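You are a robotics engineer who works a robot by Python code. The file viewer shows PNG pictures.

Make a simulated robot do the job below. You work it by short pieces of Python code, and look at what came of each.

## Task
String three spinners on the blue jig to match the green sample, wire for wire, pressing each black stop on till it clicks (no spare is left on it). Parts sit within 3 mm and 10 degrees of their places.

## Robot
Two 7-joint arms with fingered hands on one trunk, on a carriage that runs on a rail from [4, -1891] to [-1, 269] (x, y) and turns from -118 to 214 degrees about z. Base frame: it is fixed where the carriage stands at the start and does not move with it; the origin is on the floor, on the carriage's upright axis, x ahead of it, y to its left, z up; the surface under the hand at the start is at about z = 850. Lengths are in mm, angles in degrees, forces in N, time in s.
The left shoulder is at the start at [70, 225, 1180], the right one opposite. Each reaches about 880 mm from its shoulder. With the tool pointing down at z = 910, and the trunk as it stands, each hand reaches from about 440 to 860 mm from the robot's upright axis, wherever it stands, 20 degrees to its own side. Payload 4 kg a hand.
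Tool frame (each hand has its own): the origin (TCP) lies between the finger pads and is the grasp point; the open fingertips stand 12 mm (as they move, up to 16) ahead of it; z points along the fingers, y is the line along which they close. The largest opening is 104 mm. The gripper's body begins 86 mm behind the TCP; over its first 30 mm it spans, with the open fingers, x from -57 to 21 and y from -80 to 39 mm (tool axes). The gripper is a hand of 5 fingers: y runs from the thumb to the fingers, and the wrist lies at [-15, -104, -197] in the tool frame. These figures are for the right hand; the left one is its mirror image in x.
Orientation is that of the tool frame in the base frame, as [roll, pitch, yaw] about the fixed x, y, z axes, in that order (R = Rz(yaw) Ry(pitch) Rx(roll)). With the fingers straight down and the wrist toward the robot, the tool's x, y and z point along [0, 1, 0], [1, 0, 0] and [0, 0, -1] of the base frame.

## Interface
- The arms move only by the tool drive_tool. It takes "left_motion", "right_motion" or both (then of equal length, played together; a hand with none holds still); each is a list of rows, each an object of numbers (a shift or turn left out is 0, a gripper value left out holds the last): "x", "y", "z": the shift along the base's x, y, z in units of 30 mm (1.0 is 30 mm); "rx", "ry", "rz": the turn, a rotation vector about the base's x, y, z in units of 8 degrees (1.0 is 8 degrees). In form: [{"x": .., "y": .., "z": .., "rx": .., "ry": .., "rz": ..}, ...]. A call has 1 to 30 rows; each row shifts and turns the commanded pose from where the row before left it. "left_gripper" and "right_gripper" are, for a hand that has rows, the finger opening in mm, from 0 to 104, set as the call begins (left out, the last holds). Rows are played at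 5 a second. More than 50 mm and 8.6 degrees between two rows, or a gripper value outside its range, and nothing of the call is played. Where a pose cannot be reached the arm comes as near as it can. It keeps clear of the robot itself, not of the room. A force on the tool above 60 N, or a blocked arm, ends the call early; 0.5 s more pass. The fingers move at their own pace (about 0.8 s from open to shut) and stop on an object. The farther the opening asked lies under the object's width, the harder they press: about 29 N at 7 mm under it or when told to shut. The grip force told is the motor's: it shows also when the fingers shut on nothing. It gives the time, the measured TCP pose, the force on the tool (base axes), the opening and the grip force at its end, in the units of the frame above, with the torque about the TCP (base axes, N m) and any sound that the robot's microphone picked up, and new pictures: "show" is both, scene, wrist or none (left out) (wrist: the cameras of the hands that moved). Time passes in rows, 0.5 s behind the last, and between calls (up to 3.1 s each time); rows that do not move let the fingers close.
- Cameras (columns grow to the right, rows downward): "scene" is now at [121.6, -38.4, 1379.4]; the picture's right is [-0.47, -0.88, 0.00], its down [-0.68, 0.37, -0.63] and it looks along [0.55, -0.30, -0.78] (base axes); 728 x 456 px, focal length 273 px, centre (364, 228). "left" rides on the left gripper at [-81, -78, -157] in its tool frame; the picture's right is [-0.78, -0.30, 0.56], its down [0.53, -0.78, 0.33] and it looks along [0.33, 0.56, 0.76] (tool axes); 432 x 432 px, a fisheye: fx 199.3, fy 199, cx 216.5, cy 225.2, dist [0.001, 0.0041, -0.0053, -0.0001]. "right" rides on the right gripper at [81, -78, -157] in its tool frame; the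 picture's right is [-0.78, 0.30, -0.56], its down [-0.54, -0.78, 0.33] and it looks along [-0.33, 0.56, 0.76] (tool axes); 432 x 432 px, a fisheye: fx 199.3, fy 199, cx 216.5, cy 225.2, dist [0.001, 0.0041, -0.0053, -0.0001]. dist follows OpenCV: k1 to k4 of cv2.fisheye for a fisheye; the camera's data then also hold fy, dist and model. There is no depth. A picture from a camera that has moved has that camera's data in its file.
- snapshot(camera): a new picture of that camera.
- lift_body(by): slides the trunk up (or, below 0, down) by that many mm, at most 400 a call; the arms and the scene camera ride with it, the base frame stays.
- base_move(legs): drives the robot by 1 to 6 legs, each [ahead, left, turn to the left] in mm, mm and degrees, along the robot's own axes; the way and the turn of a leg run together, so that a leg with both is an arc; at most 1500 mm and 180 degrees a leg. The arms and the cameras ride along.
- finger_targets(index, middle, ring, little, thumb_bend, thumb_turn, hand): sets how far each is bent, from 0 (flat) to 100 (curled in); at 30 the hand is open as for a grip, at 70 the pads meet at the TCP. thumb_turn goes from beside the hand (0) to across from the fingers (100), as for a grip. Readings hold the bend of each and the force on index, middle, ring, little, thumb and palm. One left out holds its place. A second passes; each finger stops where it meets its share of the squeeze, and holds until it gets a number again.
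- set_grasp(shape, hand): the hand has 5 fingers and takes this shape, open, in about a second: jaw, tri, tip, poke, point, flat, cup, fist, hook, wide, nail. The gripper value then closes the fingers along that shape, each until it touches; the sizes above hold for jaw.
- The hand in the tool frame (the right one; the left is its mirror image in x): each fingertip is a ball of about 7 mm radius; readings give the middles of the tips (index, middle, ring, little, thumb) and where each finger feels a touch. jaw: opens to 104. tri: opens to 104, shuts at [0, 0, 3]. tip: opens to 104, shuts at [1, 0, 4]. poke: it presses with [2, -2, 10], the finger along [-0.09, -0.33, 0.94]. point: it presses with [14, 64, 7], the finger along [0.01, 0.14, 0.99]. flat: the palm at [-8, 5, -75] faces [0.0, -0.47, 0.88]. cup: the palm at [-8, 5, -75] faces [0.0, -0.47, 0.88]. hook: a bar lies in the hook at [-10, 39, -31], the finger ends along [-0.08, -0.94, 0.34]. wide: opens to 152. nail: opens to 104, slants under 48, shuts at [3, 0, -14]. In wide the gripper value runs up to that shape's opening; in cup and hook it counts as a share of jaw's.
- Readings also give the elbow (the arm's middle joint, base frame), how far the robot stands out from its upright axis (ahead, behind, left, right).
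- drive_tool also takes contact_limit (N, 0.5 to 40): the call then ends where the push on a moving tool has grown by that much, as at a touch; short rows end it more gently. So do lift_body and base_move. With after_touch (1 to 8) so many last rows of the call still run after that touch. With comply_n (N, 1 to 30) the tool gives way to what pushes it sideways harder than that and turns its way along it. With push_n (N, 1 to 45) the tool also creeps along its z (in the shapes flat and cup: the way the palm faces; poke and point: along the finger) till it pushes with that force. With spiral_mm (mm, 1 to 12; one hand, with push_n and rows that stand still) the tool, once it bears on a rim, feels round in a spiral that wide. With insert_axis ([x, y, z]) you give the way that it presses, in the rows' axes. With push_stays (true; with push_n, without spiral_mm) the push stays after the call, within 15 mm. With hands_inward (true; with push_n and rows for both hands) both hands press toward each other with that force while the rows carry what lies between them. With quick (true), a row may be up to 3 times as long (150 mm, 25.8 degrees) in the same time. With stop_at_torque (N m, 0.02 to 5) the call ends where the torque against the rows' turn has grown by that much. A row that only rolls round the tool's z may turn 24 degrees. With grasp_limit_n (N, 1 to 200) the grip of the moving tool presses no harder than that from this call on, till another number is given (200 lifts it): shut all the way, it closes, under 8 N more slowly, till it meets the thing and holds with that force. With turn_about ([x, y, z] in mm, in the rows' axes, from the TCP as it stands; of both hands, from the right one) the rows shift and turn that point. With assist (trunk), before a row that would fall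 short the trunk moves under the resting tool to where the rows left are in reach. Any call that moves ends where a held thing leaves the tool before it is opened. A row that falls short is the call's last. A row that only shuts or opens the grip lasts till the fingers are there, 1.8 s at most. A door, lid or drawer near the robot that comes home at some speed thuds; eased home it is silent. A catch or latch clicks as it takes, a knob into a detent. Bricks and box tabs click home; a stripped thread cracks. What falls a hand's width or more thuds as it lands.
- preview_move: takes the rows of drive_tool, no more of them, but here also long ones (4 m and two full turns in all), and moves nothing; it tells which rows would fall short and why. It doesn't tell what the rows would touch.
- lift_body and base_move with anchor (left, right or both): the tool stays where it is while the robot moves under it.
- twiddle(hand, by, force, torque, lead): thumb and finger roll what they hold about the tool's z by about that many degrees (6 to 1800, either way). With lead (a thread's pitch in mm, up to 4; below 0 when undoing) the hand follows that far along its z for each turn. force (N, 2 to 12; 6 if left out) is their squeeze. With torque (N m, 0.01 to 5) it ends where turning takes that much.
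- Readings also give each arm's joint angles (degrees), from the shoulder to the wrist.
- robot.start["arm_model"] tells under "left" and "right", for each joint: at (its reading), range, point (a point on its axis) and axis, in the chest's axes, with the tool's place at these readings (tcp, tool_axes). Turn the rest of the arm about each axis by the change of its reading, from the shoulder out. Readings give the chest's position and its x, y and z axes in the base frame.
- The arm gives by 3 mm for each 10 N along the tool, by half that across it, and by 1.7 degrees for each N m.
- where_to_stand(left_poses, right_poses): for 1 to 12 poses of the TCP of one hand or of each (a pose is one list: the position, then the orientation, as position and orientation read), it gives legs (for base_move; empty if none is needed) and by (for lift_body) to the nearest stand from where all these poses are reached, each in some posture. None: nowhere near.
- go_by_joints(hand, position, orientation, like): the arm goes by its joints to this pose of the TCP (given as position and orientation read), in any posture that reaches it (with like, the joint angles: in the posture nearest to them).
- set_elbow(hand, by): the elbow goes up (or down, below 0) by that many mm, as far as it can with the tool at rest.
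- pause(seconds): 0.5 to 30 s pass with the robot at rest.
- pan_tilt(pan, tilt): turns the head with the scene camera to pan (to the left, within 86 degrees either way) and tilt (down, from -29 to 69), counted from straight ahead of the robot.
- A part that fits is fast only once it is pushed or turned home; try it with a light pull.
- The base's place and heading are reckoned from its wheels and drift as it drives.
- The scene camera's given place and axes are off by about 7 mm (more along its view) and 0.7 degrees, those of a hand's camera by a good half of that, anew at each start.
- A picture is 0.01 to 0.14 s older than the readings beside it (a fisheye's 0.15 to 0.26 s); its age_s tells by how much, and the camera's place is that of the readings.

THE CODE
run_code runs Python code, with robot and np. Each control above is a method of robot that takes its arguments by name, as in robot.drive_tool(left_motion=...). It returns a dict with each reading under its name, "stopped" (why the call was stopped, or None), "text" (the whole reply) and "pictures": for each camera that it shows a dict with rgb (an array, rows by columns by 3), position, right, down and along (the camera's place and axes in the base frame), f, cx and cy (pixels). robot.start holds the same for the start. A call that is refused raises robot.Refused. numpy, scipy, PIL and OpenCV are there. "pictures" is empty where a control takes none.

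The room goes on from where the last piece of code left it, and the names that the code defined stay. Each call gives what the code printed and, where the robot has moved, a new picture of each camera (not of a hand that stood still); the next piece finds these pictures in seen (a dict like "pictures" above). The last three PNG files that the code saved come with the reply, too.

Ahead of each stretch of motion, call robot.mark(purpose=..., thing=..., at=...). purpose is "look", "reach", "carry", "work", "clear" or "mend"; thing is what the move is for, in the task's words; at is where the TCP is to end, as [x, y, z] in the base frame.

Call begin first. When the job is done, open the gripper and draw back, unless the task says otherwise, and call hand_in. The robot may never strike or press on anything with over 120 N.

Request:
begin()

```text
The code runs in /workdir/runs/start0.
clock: 0.0
left_position: [563.8, 19.2, 1264.3]
left_orientation: [180.0, 0.0, 90.0]
left_contact_force: [-0.6, 0.1, -0.1]
left_ft_torque: [0.03, 0.01, 0.02]
left_finger_gap: 103.5
left_finger_force: 0.1
left_shape: jaw
left_bend: [30.0, 30.0, 30.0, 30.0, 30.0, 97.0]
left_finger forces: [0.1, 0.1, 0.0, 0.0, 0.0, 0.0]
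left_fingertips: [[-6.1, 58.1, 2.5], [11.3, 59.3, 4.3], [27.4, 60.5, -0.3], [43.2, 56.4, -19.0], [0.9, -58.7, 2.4]]
left_joint angles: [117.3, 18.0, -77.7, 84.0, -100.3, 98.2, -115.7]
left_elbow: [359.3, 309.4, 1332.9]
right_position: [412.5, -469.8, 1260.3]
right_orientation: [180.0, -0.1, 90.0]
right_contact_force: [-0.3, -0.1, 0.4]
right_ft_torque: [-0.02, -0.01, 0.01]
right_finger_gap: 103.4
right_finger_force: 0.0
right_shape: jaw
right_bend: [30.0, 30.0, 30.0, 30.0, 30.0, 97.0]
right_finger forces: [0.1, 0.1, 0.0, 0.0, 0.0, 0.0]
right_fingertips: [[6.8, 57.8, 3.3], [-11.3, 58.5, 3.6], [-27.8, 59.5, -0.3], [-43.0, 56.5, -19.4], [-0.4, -59.1, 2.2]]
right_joint angles: [13.0, 100.8, 29.4, 101.5, 100.7, -92.8, 16.6]
right_elbow: [70.0, -557.8, 1255.4]
trunk travel left (down, up): [-675.0, 265.0]
robot x, y, heading: [-0.2, 0.9, 0.2]
stands out: [640.0, 228.0, 490.0, 2111.0]
chest position: [0.6, -0.2, 1179.7]
chest axes: [[1.0, 0.0, 0.0], [0.0, 1.0, 0.0], [0.0, 0.0, 1.0]]
head pan, tilt: [-28.2, 51.0]
at 0 s; pictures: scene, right, left
```

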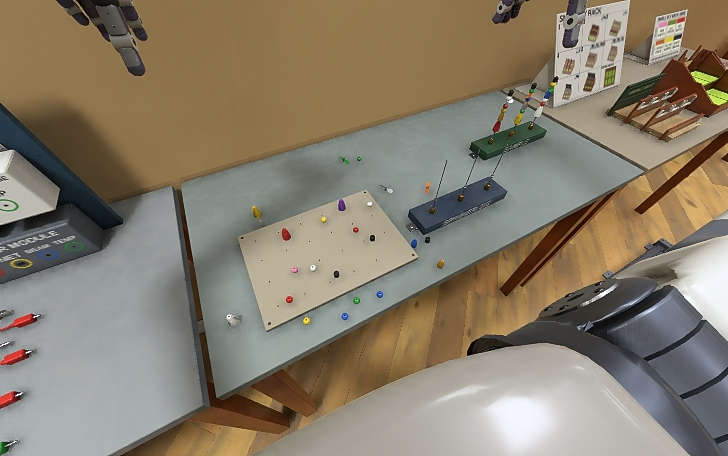

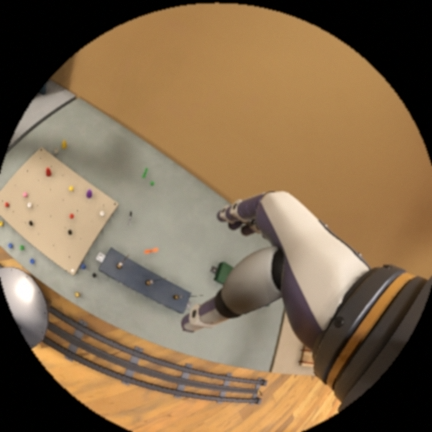

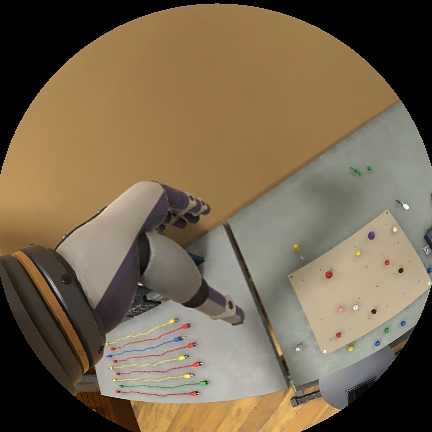

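```python
import numpy as np, cv2
from PIL import Image
print(robot.start.keys())
for k,v in robot.start['pictures'].items():
    print(k,{a:(b if a!='rgb' else b.shape) for a,b in v.items()})
def crop(p,x0,y0,x1,y1,s,name):
    im=Image.fromarray(p['rgb'] if isinstance(p,dict) else p).crop((x0,y0,x1,y1)).resize((int((x1-x0)*s),int((y1-y0)*s)),Image.BICUBIC)
    im.save(name)
P=robot.start['pictures']
crop(P['scene'],400,60,580,250,6,'a.png')
crop(P['scene'],210,140,460,340,5,'b.png')
print(robot.start['arm_model'])
```

```text
dict_keys(['stopped', 'text', 'clock', 'left_position', 'left_orientation', 'left_contact_force', 'left_ft_torque', 'left_finger_gap', 'left_finger_force', 'left_shape', 'left_bend', 'left_finger forces', 'left_fingertips', 'left_joint angles', 'left_elbow', 'right_position', 'right_orientation', 'right_contact_force', 'right_ft_torque', 'right_finger_gap', 'right_finger_force', 'right_shape', 'right_bend', 'right_finger forces', 'right_fingertips', 'right_joint angles', 'right_elbow', 'trunk travel left (down, up)', 'robot x, y, heading', 'stands out', 'chest position', 'chest axes', 'head pan, tilt', 'pictures', 'arm_model'])
scene {'position': array([ 121.6,  -38.4, 1379.4]), 'right': array([-0.4729, -0.8811,  0.    ]), 'down': array([-0.6848,  0.3676, -0.6292]), 'along': array([ 0.5544, -0.2976, -0.7772]), 'f': 273.1, 'cx': 364.0, 'cy': 228.0, 'age_s': 0.026, 'rgb': (456, 728, 3)}
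right {'position': array([ 332.8, -388.4, 1418.5]), 'right': array([ 0.2964, -0.7761,  0.5567]), 'down': array([-0.777 , -0.5349, -0.3319]), 'along': array([ 0.5553, -0.3342, -0.7616]), 'f': 199.3, 'cx': 216.5, 'cy': 225.2, 'fy': 199.0, 'dist': array([ 0.001 ,  0.0041, -0.0053, -0.0001]), 'model': 'fisheye', 'age_s': 0.229, 'rgb': (432, 432, 3)}
left {'position': array([ 485.9,  -61.9, 1422.6]), 'right': array([-0.2963, -0.7754, -0.5577]), 'down': array([-0.7764,  0.5356, -0.3322]), 'along': array([ 0.5563,  0.3345, -0.7607]), 'f': 199.3, 'cx': 216.5, 'cy': 225.2, 'fy': 199.0, 'dist': array([ 0.001 ,  0.0041, -0.0053, -0.0001]), 'model': 'fisheye', 'age_s': 0.185, 'rgb': (432, 432, 3)}
{'left': {'at': [117.27, 17.97, -77.66, 83.98, -100.29, 98.17, -115.7], 'range': [[-66.0, 170.0], [-23.0, 147.0], [-147.0, 147.0], [2.0, 144.0], [-164.0, 164.0], [-115.0, 115.0], [-172.0, 172.0]], 'point': [[70.0, 155.0, 0.0], [70.0, 225.0, 0.0], [156.2, 256.5, 44.5], [360.8, 311.3, 154.7], [403.7, 228.1, 200.8], [459.8, 34.0, 281.8], [492.9, 34.0, 237.8]], 'axis': [[0.0, -1.0, 0.0], [-0.4582, 0.0, 0.8889], [-0.8455, -0.3085, -0.4358], [0.5062, -0.2033, -0.8381], [-0.2577, 0.8917, -0.372], [0.7194, 0.4341, 0.5423], [-0.6019, -0.0002, 0.7986]], 'slides': [False, False, False, False, False, False, False], 'tcp': [564.2, 19.1, 84.5], 'tool_axes': [[-0.0005, 1.0, -0.0001], [1.0, 0.0005, 0.0001], [0.0001, -0.0001, -1.0]]}, 'right': {'at': [12.96, 100.8, 29.39, 101.53, 100.66, -92.82, 16.65], 'range': [[-66.0, 170.0], [-23.0, 147.0], [-147.0, 147.0], [2.0, 144.0], [-164.0, 164.0], [-115.0, 115.0], [-172.0, 172.0]], 'point': [[70.0, -155.0, 0.0], [70.0, -225.0, 0.0], [65.7, -325.2, 18.6], [70.5, -557.2, 75.4], [147.8, -546.7, 144.6], [307.6, -484.4, 278.5], [340.7, -484.4, 234.6]], 'axis': [[0.0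, -1.0, 0.0], [-0.9745, 0.0, -0.2244], [-0.042, -0.9823, 0.1826], [-0.6702, 0.1633, 0.724], [0.7344, 0.2864, 0.6153], [0.229, -0.958, 0.1725], [0.6019, 0.0001, -0.7986]], 'slides': [False, False, False, False, False, False, False], 'tcp': [412.1, -469.4, 81.3], 'tool_axes': [[-0.0003, 1.0, -0.0001], [1.0, 0.0003, 0.0001], [0.0001, -0.0001, -1.0]]}}
at 0 s; pictures: a.png, b.png
```

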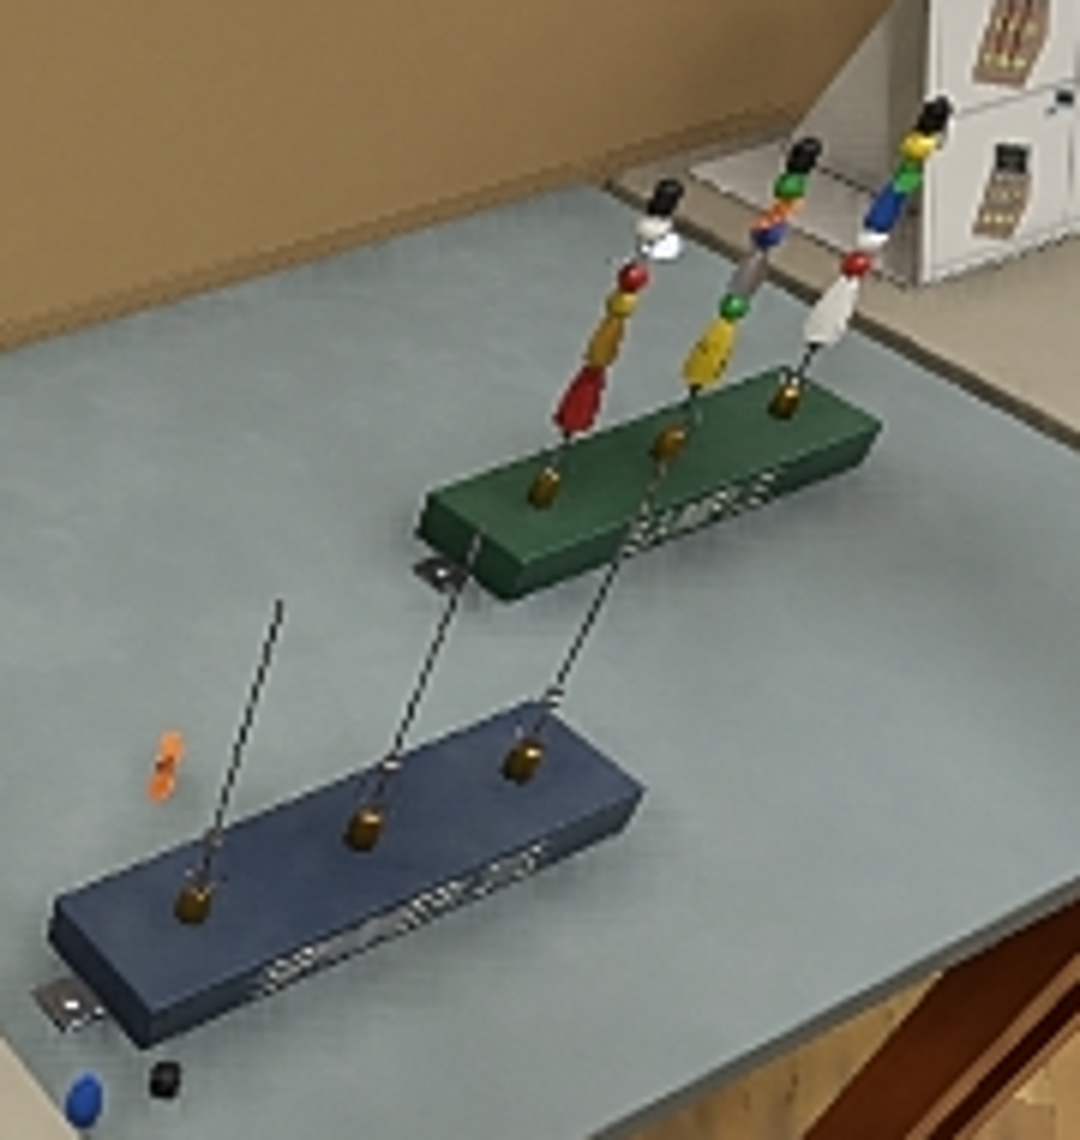

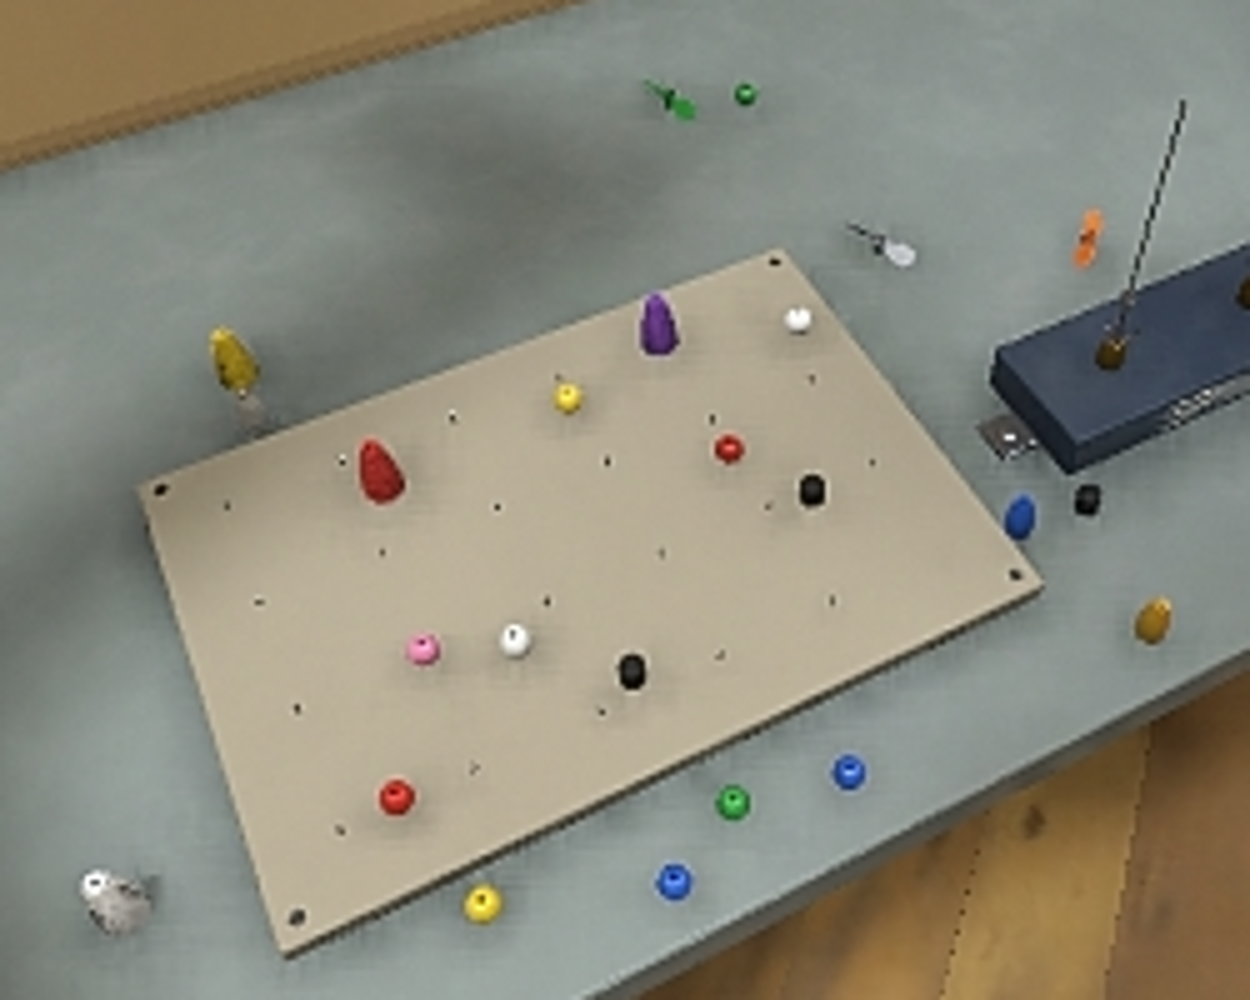

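```python
from scipy.spatial.transform import Rotation as Rot
def ray(p,u,v):
    if p.get('model')=='fisheye':
        K=np.array([[p['f'],0,p['cx']],[0,p['fy'],p['cy']],[0,0,1]])
        x=(u-p['cx'])/p['f']; y=(v-p['cy'])/p['fy']
        td=np.hypot(x,y); t=td; k=p['dist']
        for _ in range(20):
            t=td/(1+k[0]*t**2+k[1]*t**4+k[2]*t**6+k[3]*t**8)
        s=np.sin(t)/max(td,1e-9)
        d=np.array([x*s,y*s,np.cos(t)])
    else:
        d=np.array([(u-p['cx'])/p['f'],(v-p['cy'])/p['f'],1.]); d/=np.linalg.norm(d)
    return np.array(p['position'],float), d[0]*np.array(p['right'])+d[1]*np.array(p['down'])+d[2]*np.array(p['along'])
def proj(p,X):
    d=np.array(X,float)-p['position']
    c=np.array([d@p['right'],d@p['down'],d@p['along']])
    if p.get('model')=='fisheye':
        r=np.hypot(c[0],c[1]); t=np.arctan2(r,c[2]); k=p['dist']
        td=t*(1+k[0]*t**2+k[1]*t**4+k[2]*t**6+k[3]*t**8)
        return np.array([p['cx']+p['f']*td*c[0]/max(r,1e-9),p['cy']+p['fy']*td*c[1]/max(r,1e-9)])
    return np.array([p['cx']+p['f']*c[0]/c[2],p['cy']+p['f']*c[1]/c[2]])
def onz(p,u,v,z):
    o,d=ray(p,u,v); return o+d*(z-o[2])/d[2]
def tri(obs):
    A=np.zeros((3,3));b=np.zeros(3);rs=[]
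    for p,u,v in obs:
        o,d=ray(p,u,v);M=np.eye(3)-np.outer(d,d);A+=M;b+=M@o;rs.append((o,M))
    X=np.linalg.solve(A,b)
    return X,[round(float(np.linalg.norm(M@(X-o))),1) for o,M in rs]
np.set_printoptions(precision=1,suppress=True)
S=P['scene']
for n,(u,v) in dict(c1=(238,237),c2=(366,190),c3=(418,257),c4=(267,331),j1=(432,211),j2=(461,199),j3=(487,187),s1=(490,142),s2=(511,134),s3=(531,127),
   tl=(181,181),tr=(497,91),br=(643,174),bl=(218,400)).items():
    print(n,onz(S,u,v,850),onz(S,u,v,880))
crop(P['right'],0,120,260,340,5,'a.png')
crop(P['left'],270,140,432,380,5,'b.png')
```

```text
c1 [619.2  41.9 850. ] [591.   37.3 880. ]
c2 [ 617.7 -311.1  850. ] [ 589.6 -295.6  880. ]
c3 [ 365.1 -309.9  850. ] [ 351.3 -294.5  880. ]
c4 [363.8  42.  850. ] [350.1  37.4 880. ]
j1 [ 465.4 -425.7  850. ] [ 445.9 -403.7  880. ]
j2 [ 463.8 -522.5  850. ] [ 444.4 -495.1  880. ]
j3 [ 466.1 -619.7  850. ] [ 446.5 -586.7  880. ]
s1 [ 626.1 -788.   850. ] [ 597.5 -745.5  880. ]
s2 [ 627.3 -886.7  850. ] [ 598.7 -838.7  880. ]
s3 [ 625.7 -983.8  850. ] [ 597.1 -930.2  880. ]
tl [904.4 143.3 850. ] [860.1 133.  880. ]
tr [  887.3 -1083.4   850. ] [  844.  -1024.2   880. ]
br [  289.2 -1068.7   850. ] [  279.7 -1010.3   880. ]
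bl [291.2 144.3 850. ] [281.6 133.9 880. ]
at 0 s; pictures: a.png, b.png
```

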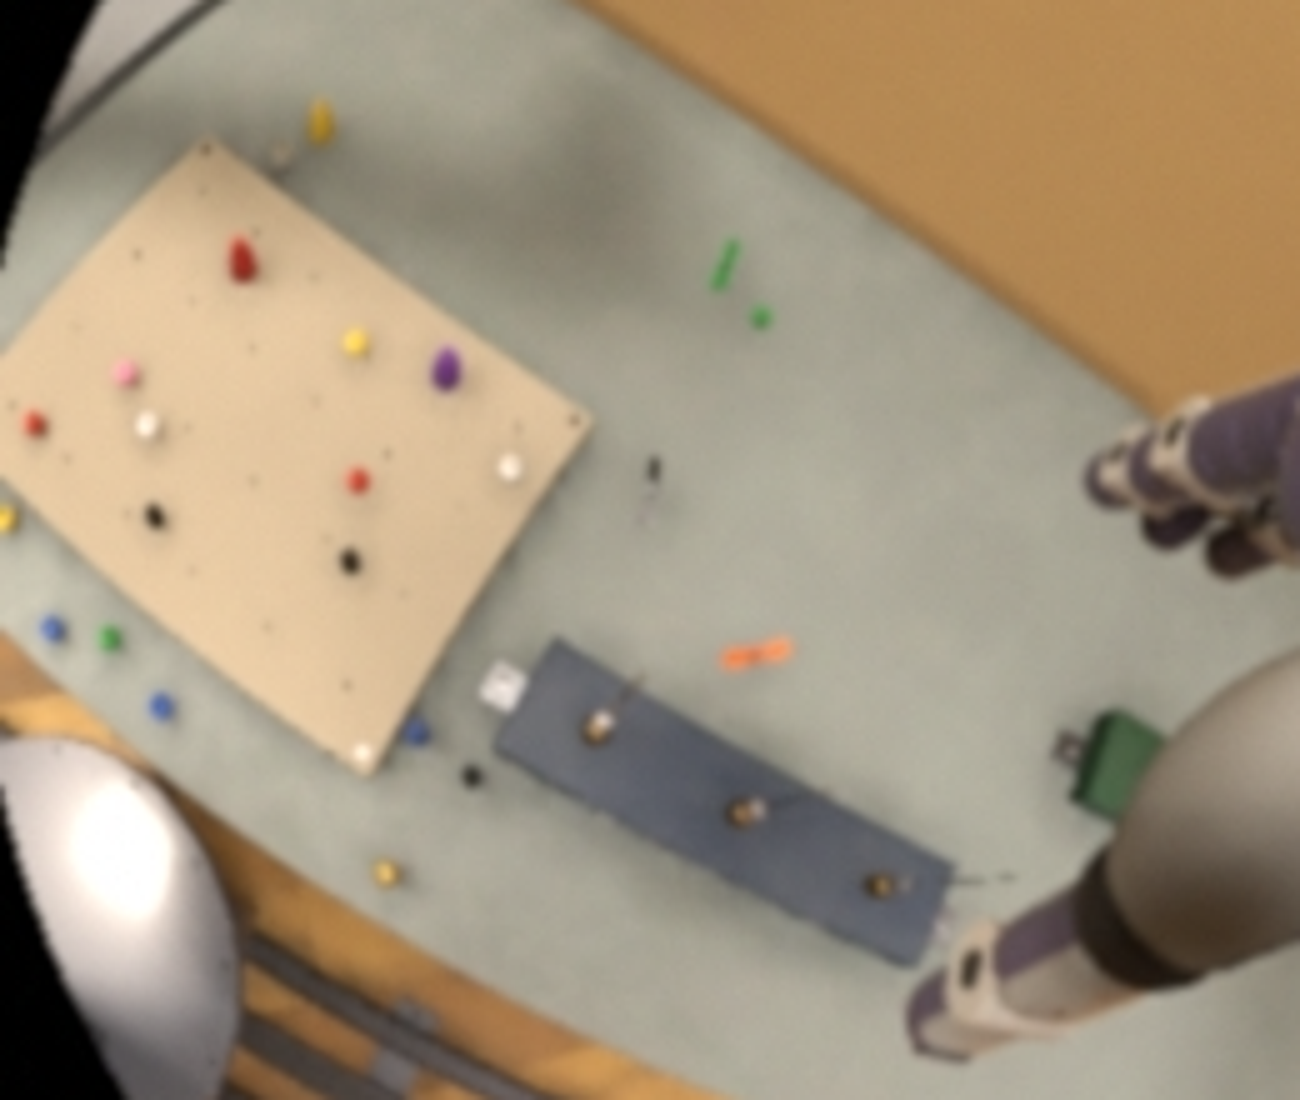

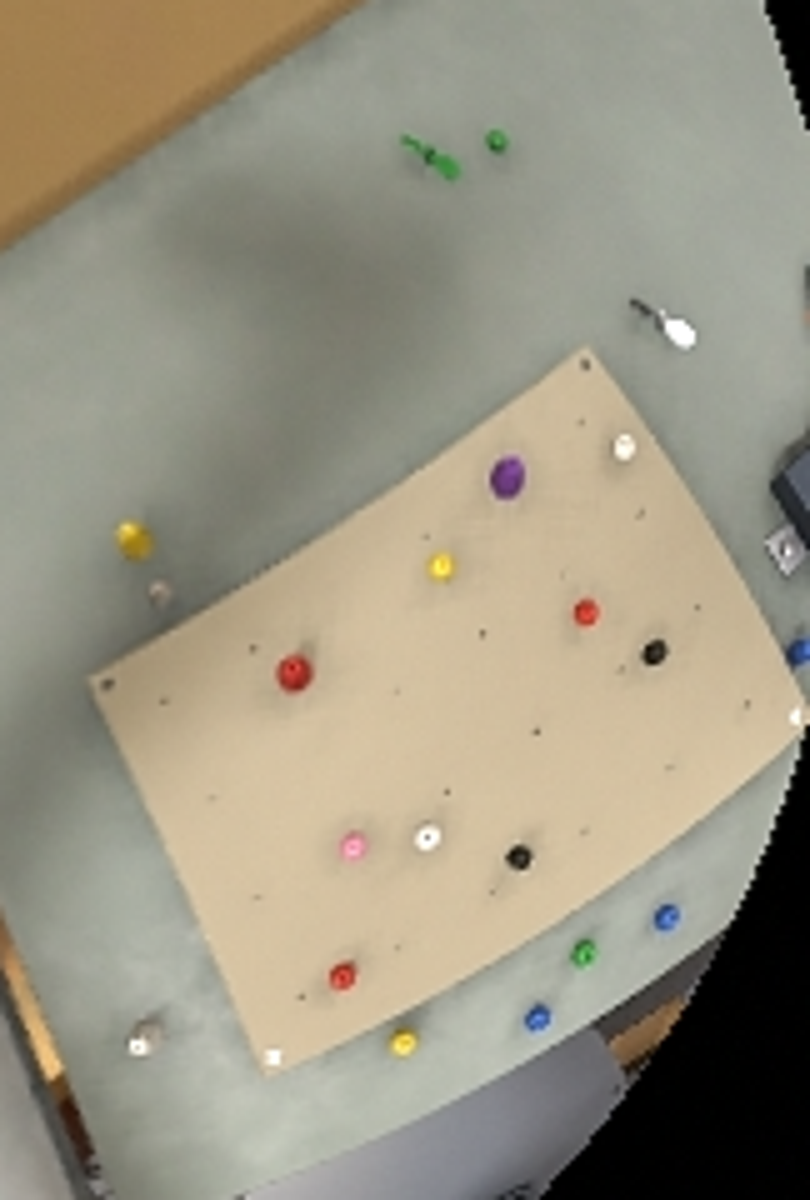

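```python
def sb(x,y): return (210+x/5-0.5,140+y/5-0.5)
def sa(x,y): return (400+x/6-0.5,60+y/6-0.5)
def rb(x,y): return (x/5-0.5,120+y/5-0.5)
def lb(x,y): return (270+x/5-0.5,140+y/5-0.5)
obs0=dict(
 body_red=(sb(380,473),rb(242,262),lb(294,674)),
 body_yel=(sb(233,360),rb(321,123),lb(134,540)),
 body_pur=(sb(658,326),rb(447,370),lb(508,477)),
 body_wht=(sb(116,903),None,lb(144,1038)),
 oval_sil=(sb(251,410),rb(281,158),lb(160,594)),
 oval_blu=(sb(1020,518),rb(416,731),lb(799,652)),
 oval_gld=(sb(1153,621),rb(386,873),None),
 wht1=(sb(798,320),rb(510,467),lb(624,447)),
 wht2=(sb(514,640),rb(146,425),lb(427,837)),
 yel1=(sb(567,398),rb(356,343),lb(441,567)),
 yel2=(sb(483,903),rb(5,519),lb(403,1043)),
 red1=(sb(729,449),rb(359,482),lb(586,612)),
 red2=(sb(396,797),rb(36,424),lb(343,976)),
 pink=(sb(423,649),rb(126,374),lb(353,847)),
 grn1=(sb(745,94),rb(762,319),lb(497,141)),
 grn2=(sb(733,802),rb(111,638),lb(584,953)),
 blu1=(sb(849,772),rb(162,707),lb(667,917)),
 blu2=(sb(674,881),rb(52,630),lb(538,1018)),
 stop1=(sb(812,490),rb(350,561),lb(654,652)),
 stop2=(sb(632,671),rb(155,516),lb(519,857)),
 stop3=(sb(1087,499),rb(472,776),None),
 prop_grn=(sb(669,99),rb(726,265),lb(430,157)),
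 prop_sil=(sb(878,244),rb(651,490),lb(660,319)),
 prop_org=(sb(1088,238),rb(756,655),None),
 scr1=(sb(161,490),rb(206,150),lb(107,684)),
 scr2=(sb(775,261),rb(575,420),lb(585,364)),
 scr3=(sb(1016,575),rb(361,752),lb(797,716)),
 scr4=(sb(297,917),None,lb(273,1057)),
 post1=(sa(193,905),rb(597,728),None),
 post2=(sa(365,830),rb(742,812),None),
 post3=(sa(523,762),rb(880,886),None),
)
parts={}
for n,o in obs0.items():
    X,r=tri([(P[c],*uv) for c,uv in zip(('scene','right','left'),o) if uv is not None])
    parts[n]=X
    print(n,X,r)
def on_vert(p,u,v,xy):
    o,d=ray(p,u,v); t=((np.array(xy)-o[:2])@d[:2])/(d[:2]@d[:2]); return o+t*d
print(on_vert(S,*sa(280,600),parts['post1'][:2]),on_vert(S,*sa(214,840),parts['post1'][:2]))
print(on_vert(S,*sa(478,537),parts['post2'][:2]),on_vert(S,*sa(392,765),parts['post2'][:2]))
```

```text
body_red [547.6 -64.1 876.7] [3.5, 5.9, 5.3]
body_yel [662.  -21.3 866.9] [2.9, 6.1, 6.1]
body_pur [ 571.3 -218.7  877.3] [4.4, 6.7, 5.7]
body_wht [408.6  90.  863.3] [1.9, 1.9]
oval_sil [625.7 -19.9 865.5] [2.5, 7.3, 6.6]
oval_blu [ 392.7 -319.7  865.1] [4.7, 6.1, 6.1]
oval_gld [ 317.2 -337.8  863.9] [4.8, 4.8]
wht1 [ 545.2 -285.7  874.5] [4.5, 6.3, 6.8]
wht2 [435.7 -87.1 874.7] [4.2, 6.0, 5.8]
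yel1 [ 553.2 -160.6  872.2] [4.3, 6.5, 6.2]
yel2 [340.  -35.  861.7] [4.6, 5.5, 4.1]
red1 [ 487.6 -216.9  871.7] [4.9, 6.6, 6.4]
red2 [392.1 -19.9 871.7] [4.5, 5.2, 4.3]
pink [451.1 -51.2 872.1] [4.1, 6.1, 5.3]
grn1 [ 741.4 -357.3  859.6] [4.8, 8.0, 7.5]
grn2 [ 332.1 -139.2  860.4] [5.1, 5.4, 4.7]
blu1 [ 321.4 -187.5  860.4] [5.6, 5.8, 5.3]
blu2 [ 313.4 -104.1  861.1] [5.3, 6.1, 5.0]
stop1 [ 447.8 -239.6  871.8] [4.7, 6.1, 6.1]
stop2 [ 400.1 -126.   871.5] [4.6, 5.7, 5.4]
stop3 [ 387.  -354.4  860.1] [4.8, 4.8]
prop_grn [ 761.3 -314.   858.3] [4.1, 6.9, 6.8]
prop_sil [ 590.3 -362.   857.8] [4.7, 6.6, 7.6]
prop_org [ 533.2 -463.1  860. ] [4.9, 4.9]
scr1 [596.5  30.1 865.7] [2.6, 6.4, 6.0]
scr2 [ 596.5 -299.6  866.7] [4.1, 6.5, 6.9]
scr3 [ 366.3 -299.6  867.4] [5.4, 5.9, 6.3]
scr4 [369.4  29.6 866. ] [2.6, 2.6]
post1 [ 440.7 -401.8  885.7] [3.9, 3.9]
post2 [ 440.  -491.4  887.4] [4.0, 4.0]
post3 [ 438.5 -579.3  889.4] [4.4, 4.4]
[ 443.4 -399.4 1038. ] [ 442.9 -399.9  924.6]
[ 443.1 -489.2 1033.4] [ 442.6 -489.5  925.2]
at 0 s; pictures: none, as the robot has not moved
```

```python
AM=robot.start['arm_model']
def fk(side,q):
    m=AM[side]; R=np.eye(3); t=np.zeros(3); pts=[]
    for i in range(7):
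        a=np.array(m['axis'][i]); p=np.array(m['point'][i])
        pts.append(R@p+t)
        Ri=Rot.from_rotvec(a/np.linalg.norm(a)*np.radians(q[i]-m['at'][i])).as_matrix()
        t=R@(p-Ri@p)+t; R=R@Ri
    return R@np.array(m['tcp'])+t, R@np.array(m['tool_axes']).T, pts
from scipy.optimize import least_squares
def ik(side,pos,R,q0):
    rg=np.array(AM[side]['range'])
    def f(q):
        p,Rq,pts=fk(side,q)
        return np.r_[p-pos,200*Rot.from_matrix(Rq@R.T).as_rotvec(),0.004*(q-rg.mean(1))]
    s=least_squares(f,np.clip(q0,rg[:,0]+3.1,rg[:,1]-3.1),bounds=(rg[:,0]+3,rg[:,1]-3))
    return s.x,np.linalg.norm(s.fun[:6])
def Rdown(yaw): return Rot.from_euler('xyz',[180,0,yaw],degrees=True).as_matrix()
tests=dict(bw=(408,90,870),by=(662,-21,870),pg=(761,-314,856),g1=(741,-357,856),po=(533,-463,856),og=(317,-338,860),b1=(321,-187,856),b2=(313,-104,856),y2=(340,-35,856),w1=(441,-401,1060),w3=(440,-580,1060),w3l=(440,-580,1000))
for by in (-300,-400,-500):
    print('by',by)
    for n,X in tests.items():
        out=[]
        for yaw in (0,30,60,90,120):
            q,e=ik('left',np.array(X)-[0,by,1180],Rdown(yaw),np.array([60,20,-40,90,-60,60,-60.]))
            out.append(f'{yaw}:{e:.0f}')
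        print(n,out)
r=robot.where_to_stand(left_poses=[list(X)+[180,0,50] for X in tests.values()])
print(r)
```

```text
by -300
bw ['0:0', '30:0', '60:0', '90:0', '120:0']
by ['0:60', '30:78', '60:14', '90:0', '120:0']
pg ['0:70', '30:71', '60:6', '90:0', '120:4']
g1 ['0:65', '30:62', '60:0', '90:0', '120:8']
po ['0:49', '30:0', '60:0', '90:0', '120:0']
og ['0:0', '30:0', '60:0', '90:0', '120:0']
b1 ['0:13', '30:9', '60:36', '90:35', '120:7']
b2 ['0:55', '30:6', '60:40', '90:62', '120:43']
y2 ['0:96', '30:35', '60:7', '90:36', '120:38']
w1 ['0:38', '30:0', '60:0', '90:0', '120:0']
w3 ['0:35', '30:0', '60:0', '90:24', '120:60']
w3l ['0:31', '30:0', '60:0', '90:25', '120:61']
by -400
bw ['0:0', '30:0', '60:0', '90:0', '120:0']
by ['0:59', '30:102', '60:40', '90:0', '120:0']
pg ['0:66', '30:78', '60:11', '90:0', '120:0']
g1 ['0:61', '30:66', '60:0', '90:0', '120:0']
po ['0:21', '30:0', '60:0', '90:0', '120:0']
og ['0:0', '30:7', '60:27', '90:15', '120:0']
b1 ['0:66', '30:7', '60:32', '90:57', '120:43']
b2 ['0:114', '30:0', '60:10', '90:42', '120:55']
y2 ['0:151', '30:0', '60:0', '90:0', '120:19']
w1 ['0:55', '30:0', '60:0', '90:0', '120:0']
w3 ['0:32', '30:0', '60:0', '90:0', '120:0']
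w3l ['0:28', '30:0', '60:0', '90:0', '120:0']
by -500
bw ['0:0', '30:0', '60:0', '90:16', '120:0']
by ['0:71', '30:37', '60:68', '90:0', '120:0']
pg ['0:67', '30:89', '60:25', '90:0', '120:0']
g1 ['0:61', '30:77', '60:10', '90:0', '120:0']
po ['0:54', '30:0', '60:0', '90:0', '120:0']
og ['0:37', '30:11', '60:43', '90:55', '120:31']
b1 ['0:123', '30:0', '60:0', '90:31', '120:47']
b2 ['0:0', '30:0', '60:0', '90:0', '120:21']
y2 ['0:0', '30:0', '60:0', '90:0', '120:0']
w1 ['0:83', '30:0', '60:0', '90:0', '120:0']
w3 ['0:40', '30:0', '60:0', '90:0', '120:0']
w3l ['0:35', '30:0', '60:0', '90:0', '120:0']
{'stopped': None, 'text': 'legs: [[0.3, -150.9, 0.0], [0.0, 0.0, -60.0]]\nby: 200.0', 'legs': [[0.3, -150.9, 0.0], [0.0, 0.0, -60.0]], 'by': 200.0, 'pictures': {}}
at 0 s; pictures: scene
```

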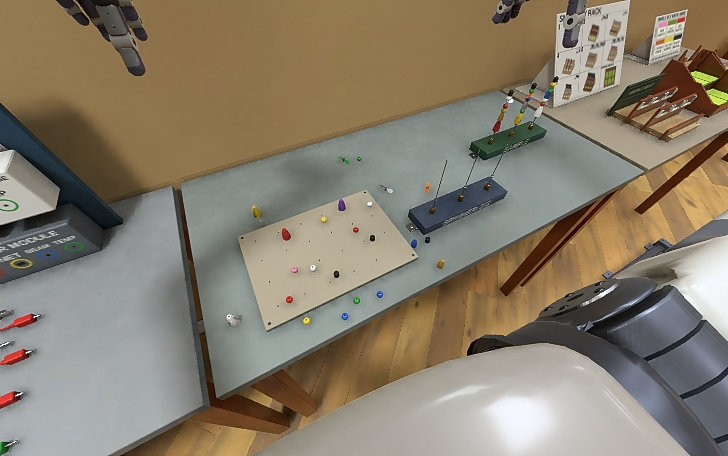

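```python
import time
def rod(a,th):
    K=np.array([[0,-a[2],a[1]],[a[2],0,-a[0]],[-a[1],a[0],0]])
    return np.eye(3)+np.sin(th)*K+(1-np.cos(th))*K@K
MD={s:dict(A=np.array(AM[s]['axis'])/np.linalg.norm(AM[s]['axis'],axis=1)[:,None],P=np.array(AM[s]['point']),at=np.array(AM[s]['at']),rg=np.array(AM[s]['range']),tcp=np.array(AM[s]['tcp']),T=np.array(AM[s]['tool_axes']).T) for s in AM}
def fkj(side,q):
    m=MD[side]; R=np.eye(3); t=np.zeros(3); pts=np.zeros((7,3)); ax=np.zeros((7,3))
    for i in range(7):
        pts[i]=R@m['P'][i]+t; ax[i]=R@m['A'][i]
        Ri=rod(m['A'][i],np.radians(q[i]-m['at'][i]))
        t=R@(m['P'][i]-Ri@m['P'][i])+t; R=R@Ri
    p=R@m['tcp']+t
    J=np.vstack([np.cross(ax,p-pts).T,200*ax.T])*np.pi/180
    return p,R@m['T'],pts,J
def ik2(side,pos,R,q0,it=80):
    rg=MD[side]['rg']; q=np.array(q0,float); mid=rg.mean(1); half=(rg[:,1]-rg[:,0])/2
    for k in range(it):
        p,Rq,pts,J=fkj(side,q)
        e=np.r_[pos-p,200*cv2.Rodrigues(R@Rq.T)[0].ravel()]
        Jp=J.T@np.linalg.inv(J@J.T+0.05*np.eye(6))
        g=-((q-mid)/half)**7*12*(k<it-10)
        dq=Jp@e+(np.eye(7)-Jp@J)@g
        dq*=min(1,15/max(np.abs(dq).max(),1e-9))
        q=np.clip(q+dq,rg[:,0]+1,rg[:,1]-1)
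    return q,np.linalg.norm(e),np.minimum(q-rg[:,0],rg[:,1]-q).min(),pts[3]
q0=np.array(robot.start['left_joint angles'])
t=time.time()
for by,hd,dz in [(-350,0,0),(-350,0,100),(-450,0,100),(-300,-20,100),(-450,0,0)]:
    print('stand',by,hd,dz)
    Rb=Rot.from_euler('z',hd,degrees=True).as_matrix()
    for n,X in tests.items():
        out=[]
        for yaw in (30,50,70,90,110,130):
            q,e,m,el=ik2('left',Rb.T@(np.array(X)-[0,by,1180+dz]),Rb.T@Rdown(yaw),q0)
            out.append(f'{yaw}:{"%3.0f"%m if e<1 else "  x"}')
        print('  ',n,out)
print(time.time()-t)
```

```text
stand -350 0 0
   bw ['30:  x', '50:  x', '70:  x', '90: 20', '110: 16', '130: 14']
   by ['30:  x', '50:  x', '70:  x', '90: 38', '110: 35', '130: 34']
   pg ['30:  x', '50:  x', '70: 17', '90: 28', '110: 21', '130:  5']
   g1 ['30:  x', '50:  x', '70: 26', '90: 25', '110: 18', '130:  2']
   po ['30: 23', '50: 33', '70: 28', '90: 22', '110: 16', '130: 10']
   og ['30:  5', '50:  2', '70:  2', '90:  6', '110: 11', '130: 15']
   b1 ['30:  1', '50:  x', '70:  x', '90:  x', '110:  x', '130:  x']
   b2 ['30:  x', '50:  x', '70:  x', '90:  x', '110:  x', '130:  x']
   y2 ['30:  x', '50:  9', '70:  3', '90:  x', '110:  x', '130:  x']
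   w1 ['30: 26', '50: 25', '70: 24', '90: 27', '110: 26', '130: 20']
   w3 ['30: 20', '50: 17', '70: 11', '90:  5', '110:  x', '130:  x']
   w3l ['30: 20', '50: 16', '70: 10', '90:  4', '110:  x', '130:  x']
stand -350 0 100
   bw ['30:  x', '50:  x', '70:  x', '90:  9', '110:  2', '130:  4']
   by ['30:  x', '50:  x', '70:  x', '90: 38', '110: 27', '130: 29']
   pg ['30:  x', '50:  x', '70:  2', '90: 20', '110:  x', '130:  x']
   g1 ['30:  x', '50:  x', '70: 17', '90: 17', '110:  4', '130:  x']
   po ['30: 26', '50: 25', '70: 21', '90: 19', '110: 14', '130:  8']
   og ['30:  6', '50:  x', '70:  x', '90: 13', '110: 15', '130: 17']
   b1 ['30: 13', '50:  2', '70:  x', '90:  x', '110:  x', '130: 11']
   b2 ['30:  x', '50:  6', '70:  x', '90:  x', '110:  x', '130:  x']
   y2 ['30:  x', '50: 14', '70:  x', '90:  x', '110:  x', '130:  x']
   w1 ['30: 27', '50: 23', '70: 23', '90: 26', '110: 23', '130: 18']
   w3 ['30: 19', '50: 16', '70: 10', '90:  4', '110:  x', '130:  x']
   w3l ['30: 18', '50: 15', '70:  9', '90:  3', '110:  x', '130:  x']
stand -450 0 100
   bw ['30:  x', '50:  x', '70:  x', '90: 23', '110: 12', '130: 10']
   by ['30:  x', '50:  x', '70:  x', '90: 19', '110: 35', '130: 31']
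   pg ['30:  x', '50:  x', '70:  x', '90: 35', '110: 30', '130: 15']
   g1 ['30:  x', '50:  x', '70: 16', '90: 34', '110: 28', '130: 18']
   po ['30: 20', '50: 23', '70: 15', '90: 19', '110: 27', '130: 23']
   og ['30: 11', '50:  x', '70:  x', '90:  x', '110: 10', '130: 12']
   b1 ['30:  x', '50:  7', '70:  1', '90:  x', '110:  x', '130:  x']
   b2 ['30:  x', '50: 17', '70:  x', '90:  x', '110:  x', '130:  x']
   y2 ['30:  x', '50:  x', '70: 13', '90:  x', '110:  x', '130:  x']
   w1 ['30: 19', '50: 14', '70: 12', '90: 13', '110: 18', '130: 24']
   w3 ['30: 35', '50: 32', '70: 26', '90: 18', '110: 12', '130:  6']
   w3l ['30: 35', '50: 32', '70: 25', '90: 17', '110: 11', '130:  6']
stand -300 -20 100
   bw ['30:  x', '50: 21', '70: 19', '90:  8', '110:  1', '130:  x']
   by ['30:  x', '50:  x', '70: 25', '90: 23', '110: 19', '130: 22']
   pg ['30:  x', '50:  x', '70: 41', '90: 33', '110: 35', '130: 37']
   g1 ['30:  x', '50: 12', '70: 38', '90: 32', '110: 36', '130: 32']
   po ['30: 28', '50: 16', '70: 17', '90: 25', '110: 29', '130: 24']
   og ['30:  x', '50:  x', '70:  2', '90: 11', '110: 14', '130: 17']
   b1 ['30:  2', '50:  x', '70:  x', '90:  x', '110:  3', '130:  6']
   b2 ['30:  x', '50:  x', '70:  x', '90:  x', '110:  x', '130:  x']
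   y2 ['30: 11', '50:  x', '70:  x', '90:  x', '110:  x', '130:  x']
   w1 ['30: 15', '50: 13', '70: 14', '90: 18', '110: 24', '130: 23']
   w3 ['30: 35', '50: 30', '70: 24', '90: 17', '110: 10', '130:  5']
   w3l ['30: 35', '50: 29', '70: 23', '90: 16', '110: 10', '130:  5']
stand -450 0 0
   bw ['30:  x', '50:  x', '70:  x', '90:  4', '110: 30', '130: 26']
   by ['30:  x', '50:  x', '70:  x', '90: 17', '110: 41', '130: 36']
   pg ['30:  x', '50:  x', '70:  9', '90: 42', '110: 37', '130: 29']
   g1 ['30:  x', '50:  x', '70: 21', '90: 40', '110: 34', '130: 27']
   po ['30: 16', '50: 35', '70: 26', '90: 29', '110: 31', '130: 25']
   og ['30:  x', '50:  x', '70:  x', '90:  x', '110:  x', '130:  4']
   b1 ['30:  x', '50:  1', '70:  x', '90:  x', '110:  x', '130:  x']
   b2 ['30:  x', '50:  9', '70:  3', '90:  x', '110:  x', '130:  x']
   y2 ['30:  x', '50:  x', '70: 16', '90:  9', '110:  5', '130:  3']
   w1 ['30: 13', '50: 16', '70: 14', '90: 15', '110: 19', '130: 25']
   w3 ['30: 31', '50: 33', '70: 28', '90: 21', '110: 14', '130:  8']
   w3l ['30: 36', '50: 33', '70: 26', '90: 19', '110: 13', '130:  7']
5.06402063369751
at 0 s; pictures: none, as the robot has not moved
```

```python
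def fkb(side,Q):
    m=MD[side]; n=len(Q); R=np.tile(np.eye(3),(n,1,1)); t=np.zeros((n,3)); pts=np.zeros((n,7,3)); ax=np.zeros((n,7,3))
    for i in range(7):
        a=m['A'][i]; K=np.array([[0,-a[2],a[1]],[a[2],0,-a[0]],[-a[1],a[0],0]])
        pts[:,i]=R@m['P'][i]+t; ax[:,i]=R@a
        th=np.radians(Q[:,i]-m['at'][i])[:,None,None]
        Ri=np.eye(3)+np.sin(th)*K+(1-np.cos(th))*(K@K)
        t=np.einsum('nij,nj->ni',R,m['P'][i]-Ri@m['P'][i])+t; R=R@Ri
    p=R@m['tcp']+t
    J=np.concatenate([np.cross(ax,p[:,None]-pts),200*ax],2).transpose(0,2,1)*np.pi/180
    return p,R@m['T'],pts,J
def ikb(side,pos,R,Q0,it=70):
    rg=MD[side]['rg']; Q=np.array(Q0,float); mid=rg.mean(1); half=(rg[:,1]-rg[:,0])/2
    for k in range(it):
        p,Rq,pts,J=fkb(side,Q)
        e=np.concatenate([pos-p,200*Rot.from_matrix(R@Rq.transpose(0,2,1)).as_rotvec()],1)
        Jt=J.transpose(0,2,1)
        Jp=Jt@np.linalg.inv(J@Jt+0.05*np.eye(6))
        g=-((Q-mid)/half)**7*12*(k<it-8)
        dq=np.einsum('nij,nj->ni',Jp,e)+np.einsum('nij,nj->ni',np.eye(7)-Jp@J,g)
        dq*=np.minimum(1,15/np.maximum(np.abs(dq).max(1),1e-9))[:,None]
        Q=np.clip(Q+dq,rg[:,0]+1,rg[:,1]-1)
    err=np.linalg.norm(e,axis=1); mg=np.minimum(Q-rg[:,0],rg[:,1]-Q).min(1)
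    return Q,err,np.where(err<1,mg,-1),pts[:,3]
tests2={k:v for k,v in tests.items() if k not in('w3l','b2','g1')}
tests2['g2']=(332,-139,856); tests2['ob']=(393,-320,860); tests2['r2']=(392,-20,868)
yaws=np.arange(0,151,20)
Ry=np.array([Rdown(y) for y in yaws])
def evalstand(by,hd,dz):
    Rb=Rot.from_euler('z',hd,degrees=True).as_matrix()
    X=(np.array(list(tests2.values()),float)-[0,by,1180+dz])@Rb
    pos=np.repeat(X,len(yaws),0); R=np.tile(Rb.T@Ry,(len(X),1,1))
    Q,err,mg,el=ikb('left',pos,R,np.tile(q0,(len(pos),1)))
    return mg.reshape(len(X),-1),Q.reshape(len(X),-1,7),el.reshape(len(X),-1,3)
t=time.time(); res=[]
for by in (-100,-200,-300,-400,-500,-600):
    for hd in (0,-20,-40,-60):
        for dz in (0,100,200):
            mg,_,_=evalstand(by,hd,dz)
            b=mg.max(1); res.append((b.min(),by,hd,dz,b.round()))
res.sort(key=lambda r:-r[0])
print(list(tests2))
for r in res[:25]: print(r)
print(time.time()-t)
```

```text
['bw', 'by', 'pg', 'po', 'og', 'b1', 'y2', 'w1', 'w3', 'g2', 'ob', 'r2']
(np.float64(10.27713683572594), -600, 0, 100, array([36., 44., 39., 29., 10., 21., 31., 13., 24., 24., 14., 33.]))
(np.float64(6.0107528176616825), -300, -20, 200, array([10., 23., 37., 27., 17., 15.,  6., 25., 35., 11., 20., 11.]))
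(np.float64(5.8190842382076085), -400, -20, 100, array([26., 28., 39., 28., 13.,  6., 12., 19., 29., 10., 15., 22.]))
(np.float64(5.577513209272297), -200, -20, 100, array([19., 30., 37., 28., 18., 16.,  6., 31., 20., 14., 25.,  8.]))
(np.float64(5.199593948082054), -300, -20, 100, array([24., 31., 38., 30., 18.,  8., 11., 24., 37.,  5., 19., 16.]))
(np.float64(5.1907627804125696), -100, -40, 100, array([12., 29., 42., 36., 21., 19.,  5., 31., 32., 17., 23., 11.]))
(np.float64(5.188468493373136), -400, 0, 100, array([11., 35., 26., 32., 16., 12., 14., 27., 26., 10., 21.,  5.]))
(np.float64(3.5040798046073576), -200, -40, 100, array([14., 26., 37., 31., 20., 10.,  4., 22., 45.,  5., 19., 11.]))
(np.float64(3.3816416643953175), -500, -20, 100, array([23., 35., 41., 24.,  3., 12., 17.,  6., 24., 12.,  9., 22.]))
(np.float64(1.590562707069239), -100, -40, 200, array([ 2., 31., 32., 33., 22., 19., 16., 30., 30., 18., 23., 18.]))
(np.float64(1.263716553789152), -400, -20, 200, array([19., 33., 34., 29., 15.,  5.,  4., 20., 32.,  6., 20.,  1.]))
(np.float64(1.2053207090381477), -300, 0, 0, array([17., 37., 22., 26., 17.,  7.,  1., 32., 12.,  3., 22.,  9.]))
(np.float64(1.0), -300, -40, 100, array([10., 38., 39., 25., 16.,  1.,  4., 17., 28.,  3., 15., 11.]))
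(np.float64(1.0), -500, 0, 0, array([36., 41., 43., 30.,  1.,  3., 20., 22., 29., 10., 10., 21.]))
(np.float64(-1.0), -100, 0, 0, array([12., 38., -1., -1., 15., 23., 16.,  9., -1., 18., 19., 20.]))
(np.float64(-1.0), -100, 0, 100, array([21., 33., -1., -1., 15., 23., 18.,  8., -1., 19., 18., 21.]))
(np.float64(-1.0), -100, 0, 200, array([16., 28., -1., -1., 11., 21., 17.,  7., -1., 18., 16., 20.]))
(np.float64(-1.0), -100, -20, 0, array([ 2., 35., 22., 19., 30., 18.,  3., 31., -1., 19., 29.,  6.]))
(np.float64(-1.0), -100, -20, 100, array([ 9., 32., -1., 15., 23., 18., 14., 33., -1., 19., 27., 15.]))
(np.float64(-1.0), -100, -20, 200, array([14., 32., -1.,  3., 15., 18., 17., 31., -1., 18., 26., 19.]))
(np.float64(-1.0), -100, -40, 0, array([-1., 31., 44., 36., 22., 14., -1., 32., 31.,  6., 22., -1.]))
(np.float64(-1.0), -100, -60, 0, array([-1., 26., 39., 36., 20., -1., -1., 18., 43., -1., 17., -1.]))
(np.float64(-1.0), -100, -60, 100, array([ 2., 33., 38., 31., 20., 13., -1., 19., 46.,  7., 19.,  6.]))
(np.float64(-1.0), -100, -60, 200, array([-1., 27., 40., 33., 21., 19., 14., 22., 35., 18., 23., 11.]))
(np.float64(-1.0), -200, 0, 0, array([12., 41., -1.,  9., 27., 15.,  4., 24., -1., 16., 33., 10.]))
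4.078941583633423
at 0 s; pictures: none, as the robot has not moved
```

```python
res=[]
for by in (-550,-600,-650,-700,-750):
    for hd in (20,10,0,-10,-20):
        for dz in (0,50,100,150):
            mg,_,_=evalstand(by,hd,dz)
            b=mg.max(1); res.append((round(b.min(),1),by,hd,dz,b.round()))
res.sort(key=lambda r:-r[0])
print(list(tests2))
for r in res[:12]: print(r)
for st in [(-600,0,100),(-650,0,100)]:
    mg,Q,el=evalstand(*st)
    print(st,yaws)
    for i,n in enumerate(tests2):
        j=mg[i].argmax()
        print(n,mg[i].round(),yaws[j],Q[i,j].round(),el[i,j].round())
```

```text
['bw', 'by', 'pg', 'po', 'og', 'b1', 'y2', 'w1', 'w3', 'g2', 'ob', 'r2']
(np.float64(11.5), -650, 0, 50, array([46., 38., 43., 31., 13., 22., 39., 11., 24., 31., 15., 34.]))
(np.float64(10.3), -550, 10, 50, array([40., 43., 26., 31., 10., 11., 24., 25., 31., 19., 19., 34.]))
(np.float64(10.3), -600, 0, 100, array([36., 44., 39., 29., 10., 21., 31., 13., 24., 24., 14., 33.]))
(np.float64(8.5), -700, 0, 0, array([30., 25., 46., 27.,  9., 20., 37., 11., 21., 29., 14., 38.]))
(np.float64(8.3), -550, 0, 100, array([29., 44., 41., 28., 12.,  8., 28., 16., 25., 21., 18., 15.]))
(np.float64(7.9), -550, -10, 150, array([37., 40., 37., 28.,  8.,  9., 19., 10., 25., 14., 13., 24.]))
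(np.float64(7.7), -600, 10, 50, array([35., 35., 22., 33.,  8., 18., 29., 21., 26., 17., 20., 27.]))
(np.float64(7.6), -700, 0, 50, array([32.,  8., 40., 29., 13., 30., 36., 10., 19., 29., 17., 35.]))
(np.float64(6.7), -650, 10, 0, array([43., 24., 27., 31.,  7., 15., 36., 20., 27., 23., 14., 38.]))
(np.float64(6.2), -550, -10, 50, array([36., 43., 40., 27.,  6., 13., 29.,  8., 24., 21.,  9., 28.]))
(np.float64(6.0), -700, -10, 100, array([23., 19., 41., 25., 15., 24., 35.,  6., 11., 24., 21., 32.]))
(np.float64(5.9), -700, -10, 0, array([25., 37., 42., 24.,  7., 18., 26.,  6., 13., 22., 18., 32.]))
(-600, 0, 100) [  0  20  40  60  80 100 120 140]
bw [-1. -1. -1. -1. -1. -1. 36. 29.] 120 [  49.   91.  -90.   80. -113.   16. -136.] [ 79. 565.  -8.]
by [-1. -1. -1. -1. -1. -1. 32. 44.] 140 [  72.   49. -100.   46. -120.   44. -111.] [295. 468. -78.]
pg [-1. -1. -1. -1. -1. 39. 37. 23.] 100 [  74.   25. -104.   42. -114.   35. -133.] [372. 351. -94.]
po [-1. -1. 20. 21. 10. 12. 21. 29.] 140 [  80.   22. -118.   95. -131.   86.  -42.] [387. 334. -63.]
og [-1. -1. 10. -1. -1. -1. -1.  7.] 40 [  53.   85. -103.  129. -142.   20. -162.] [109. 562. -34.]
b1 [-1. -1. -1. 21.  3. -1. -1. -1.] 60 [  22.   98.  -77.  117. -143.    2. -149.] [ 63. 564.  28.]
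y2 [-1. -1. -1. -1. 31. 19. -1.  2.] 80 [  -6.  102.  -56.   97. -131.  -12. -141.] [ 87. 561.  53.]
w1 [-1. -1. -1.  9.  5.  5.  7. 13.] 140 [ 113.   39. -120.  131. -110.   96.  -39.] [328. 423.  99.]
w3 [-1.  6. 18. 15. 15. 18. 24. 24.] 140 [ 116.    3. -117.  112.  -91.   91.  -27.] [380. 225. 141.]
g2 [-1. -1. -1. 24. 15. -1. -1. -1.] 60 [ -13.  102.  -46.  109. -139.   -9. -148.] [ 97. 560.  54.]
ob [-1. -1.  3. 14. -1. -1. -1. 11.] 60 [  36.   79.  -78.  123. -150.   30. -139.] [124. 555. -67.]
r2 [-1. -1. -1. -1. -1. 33. 12. 12.] 100 [  46.   96.  -90.   98. -131.   12. -131.] [ 59. 565.  11.]
(-650, 0, 100) [  0  20  40  60  80 100 120 140]
bw [-1. -1. -1. -1. -1. -1. -1. 43.] 140 [  52.   88.  -92.   72. -121.   26. -114.] [ 96. 564. -20.]
by [-1. -1. -1. -1. -1. -1.  8. 28.] 140 [  70.   45.  -97.   30. -109.   39. -127.] [306. 453. -91.]
pg [-1. -1. -1. -1. -1. 28. 35. 21.] 120 [  73.   24. -104.   37. -120.   43. -114.] [374. 344. -96.]
po [-1. -1.  4. 25. 11. 10. 18. 29.] 140 [  80.   30. -117.   99. -135.   85.  -45.] [367. 379. -64.]
og [-1. -1. -1. -1. -1. -1. -1. -1.] 0 [  19.   76.  -50.  109.  -75.   53. -171.] [115. 551. -87.]
b1 [-1. -1. -1. 23. 16. -1. -1. -1.] 60 [  -7.  102.  -54.  109. -140.  -10. -149.] [ 88. 561.  55.]
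y2 [-1. -1. -1. -1. -1. 34. 10.  6.] 100 [  46.  100.  -98.   95. -130.    2. -134.] [ 41. 563.  24.]
w1 [-1. -1. -1. 11.  7.  5.  6. 10.] 60 [  84.   80.  -89.  133. -110.   54. -152.] [148. 556.  -7.]
w3 [-1. -1. 15. 11. 10. 13. 18. 24.] 140 [ 116.   11. -119.  119.  -95.   91.  -28.] [376. 275. 140.]
g2 [-1. -1. -1. -1. 27.  9. -1. -1.] 80 [  46.  101.  -99.  107. -137.    1. -142.] [ 37. 563.  27.]
ob [-1. -1. -1. 23.  1. -1. -1.  7.] 60 [  49.   84.  -92.  119. -141.   21. -147.] [110. 561. -35.]
r2 [-1. -1. -1. -1. -1. -1. 22. 17.] 120 [  55.   95.  -98.   94. -142.   21. -106.] [ 60. 565.   3.]
at 0 s; pictures: none, as the robot has not moved
```

```python
def Rof(o): return Rot.from_euler('xyz',o,degrees=True).as_matrix()
def row(dp,rv): return dict(x=float(dp[0]/30),y=float(dp[1]/30),z=float(dp[2]/30),rx=float(rv[0]/8),ry=float(rv[1]/8),rz=float(rv[2]/8))
def longrows(p,R,poses):
    rows=[]
    for X,Rn in poses:
        rows.append(row(np.array(X)-p,Rot.from_matrix(Rn@R.T).as_rotvec(degrees=True))); p=np.array(X,float); R=Rn
    return rows
def prev(poses,by=0,hd=0,dz=0):
    Rb=Rot.from_euler('z',hd,degrees=True).as_matrix()
    ps=[(Rb.T@(np.array(X,float)-[0,by,dz]),Rb.T@Rdown(y)) for X,y in poses]
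    r=robot.preview_move(left_motion=longrows(np.array(robot.start['left_position']),Rof(robot.start['left_orientation']),ps))
    return r
t=time.time()
r=prev([((548,-64,950),100),((548,-64,870),100),((548,-64,1070),100),((441,-401,1070),80),((441,-401,1000),80),((441,-401,1070),80),((317,-338,950),40),((317,-338,860),40)],-550,0,50)
print(r,time.time()-t)
```

```text
{'stopped': None, 'text': 'left hand would fall short: row 7, 8 (row 7: joint 4 at its end (1 is at the shoulder); short by 129.0 mm and 28.0 degrees; another posture of the arm reaches the last pose; with assist the robot looks for a place from which the rows are in reach)\nleft fingertips at the last pose, as now bent (base frame): [[350.0, 164.0, 807.0], [364.0, 174.0, 806.0], [377.0, 184.0, 810.0], [387.0, 196.0, 829.0], [280.0, 257.0, 808.0]]', 'left hand would fall short': 'row 7, 8 (row 7: joint 4 at its end (1 is at the shoulder); short by 129.0 mm and 28.0 degrees; another posture of the arm reaches the last pose; with assist the robot looks for a place from which the rows are in reach)', 'left fingertips at the last pose, as now bent (base frame)': [[350.0, 164.0, 807.0], [364.0, 174.0, 806.0], [377.0, 184.0, 810.0], [387.0, 196.0, 829.0], [280.0, 257.0, 808.0]], 'pictures': {}} 1.0465056896209717
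at 0 s; pictures: scene
```

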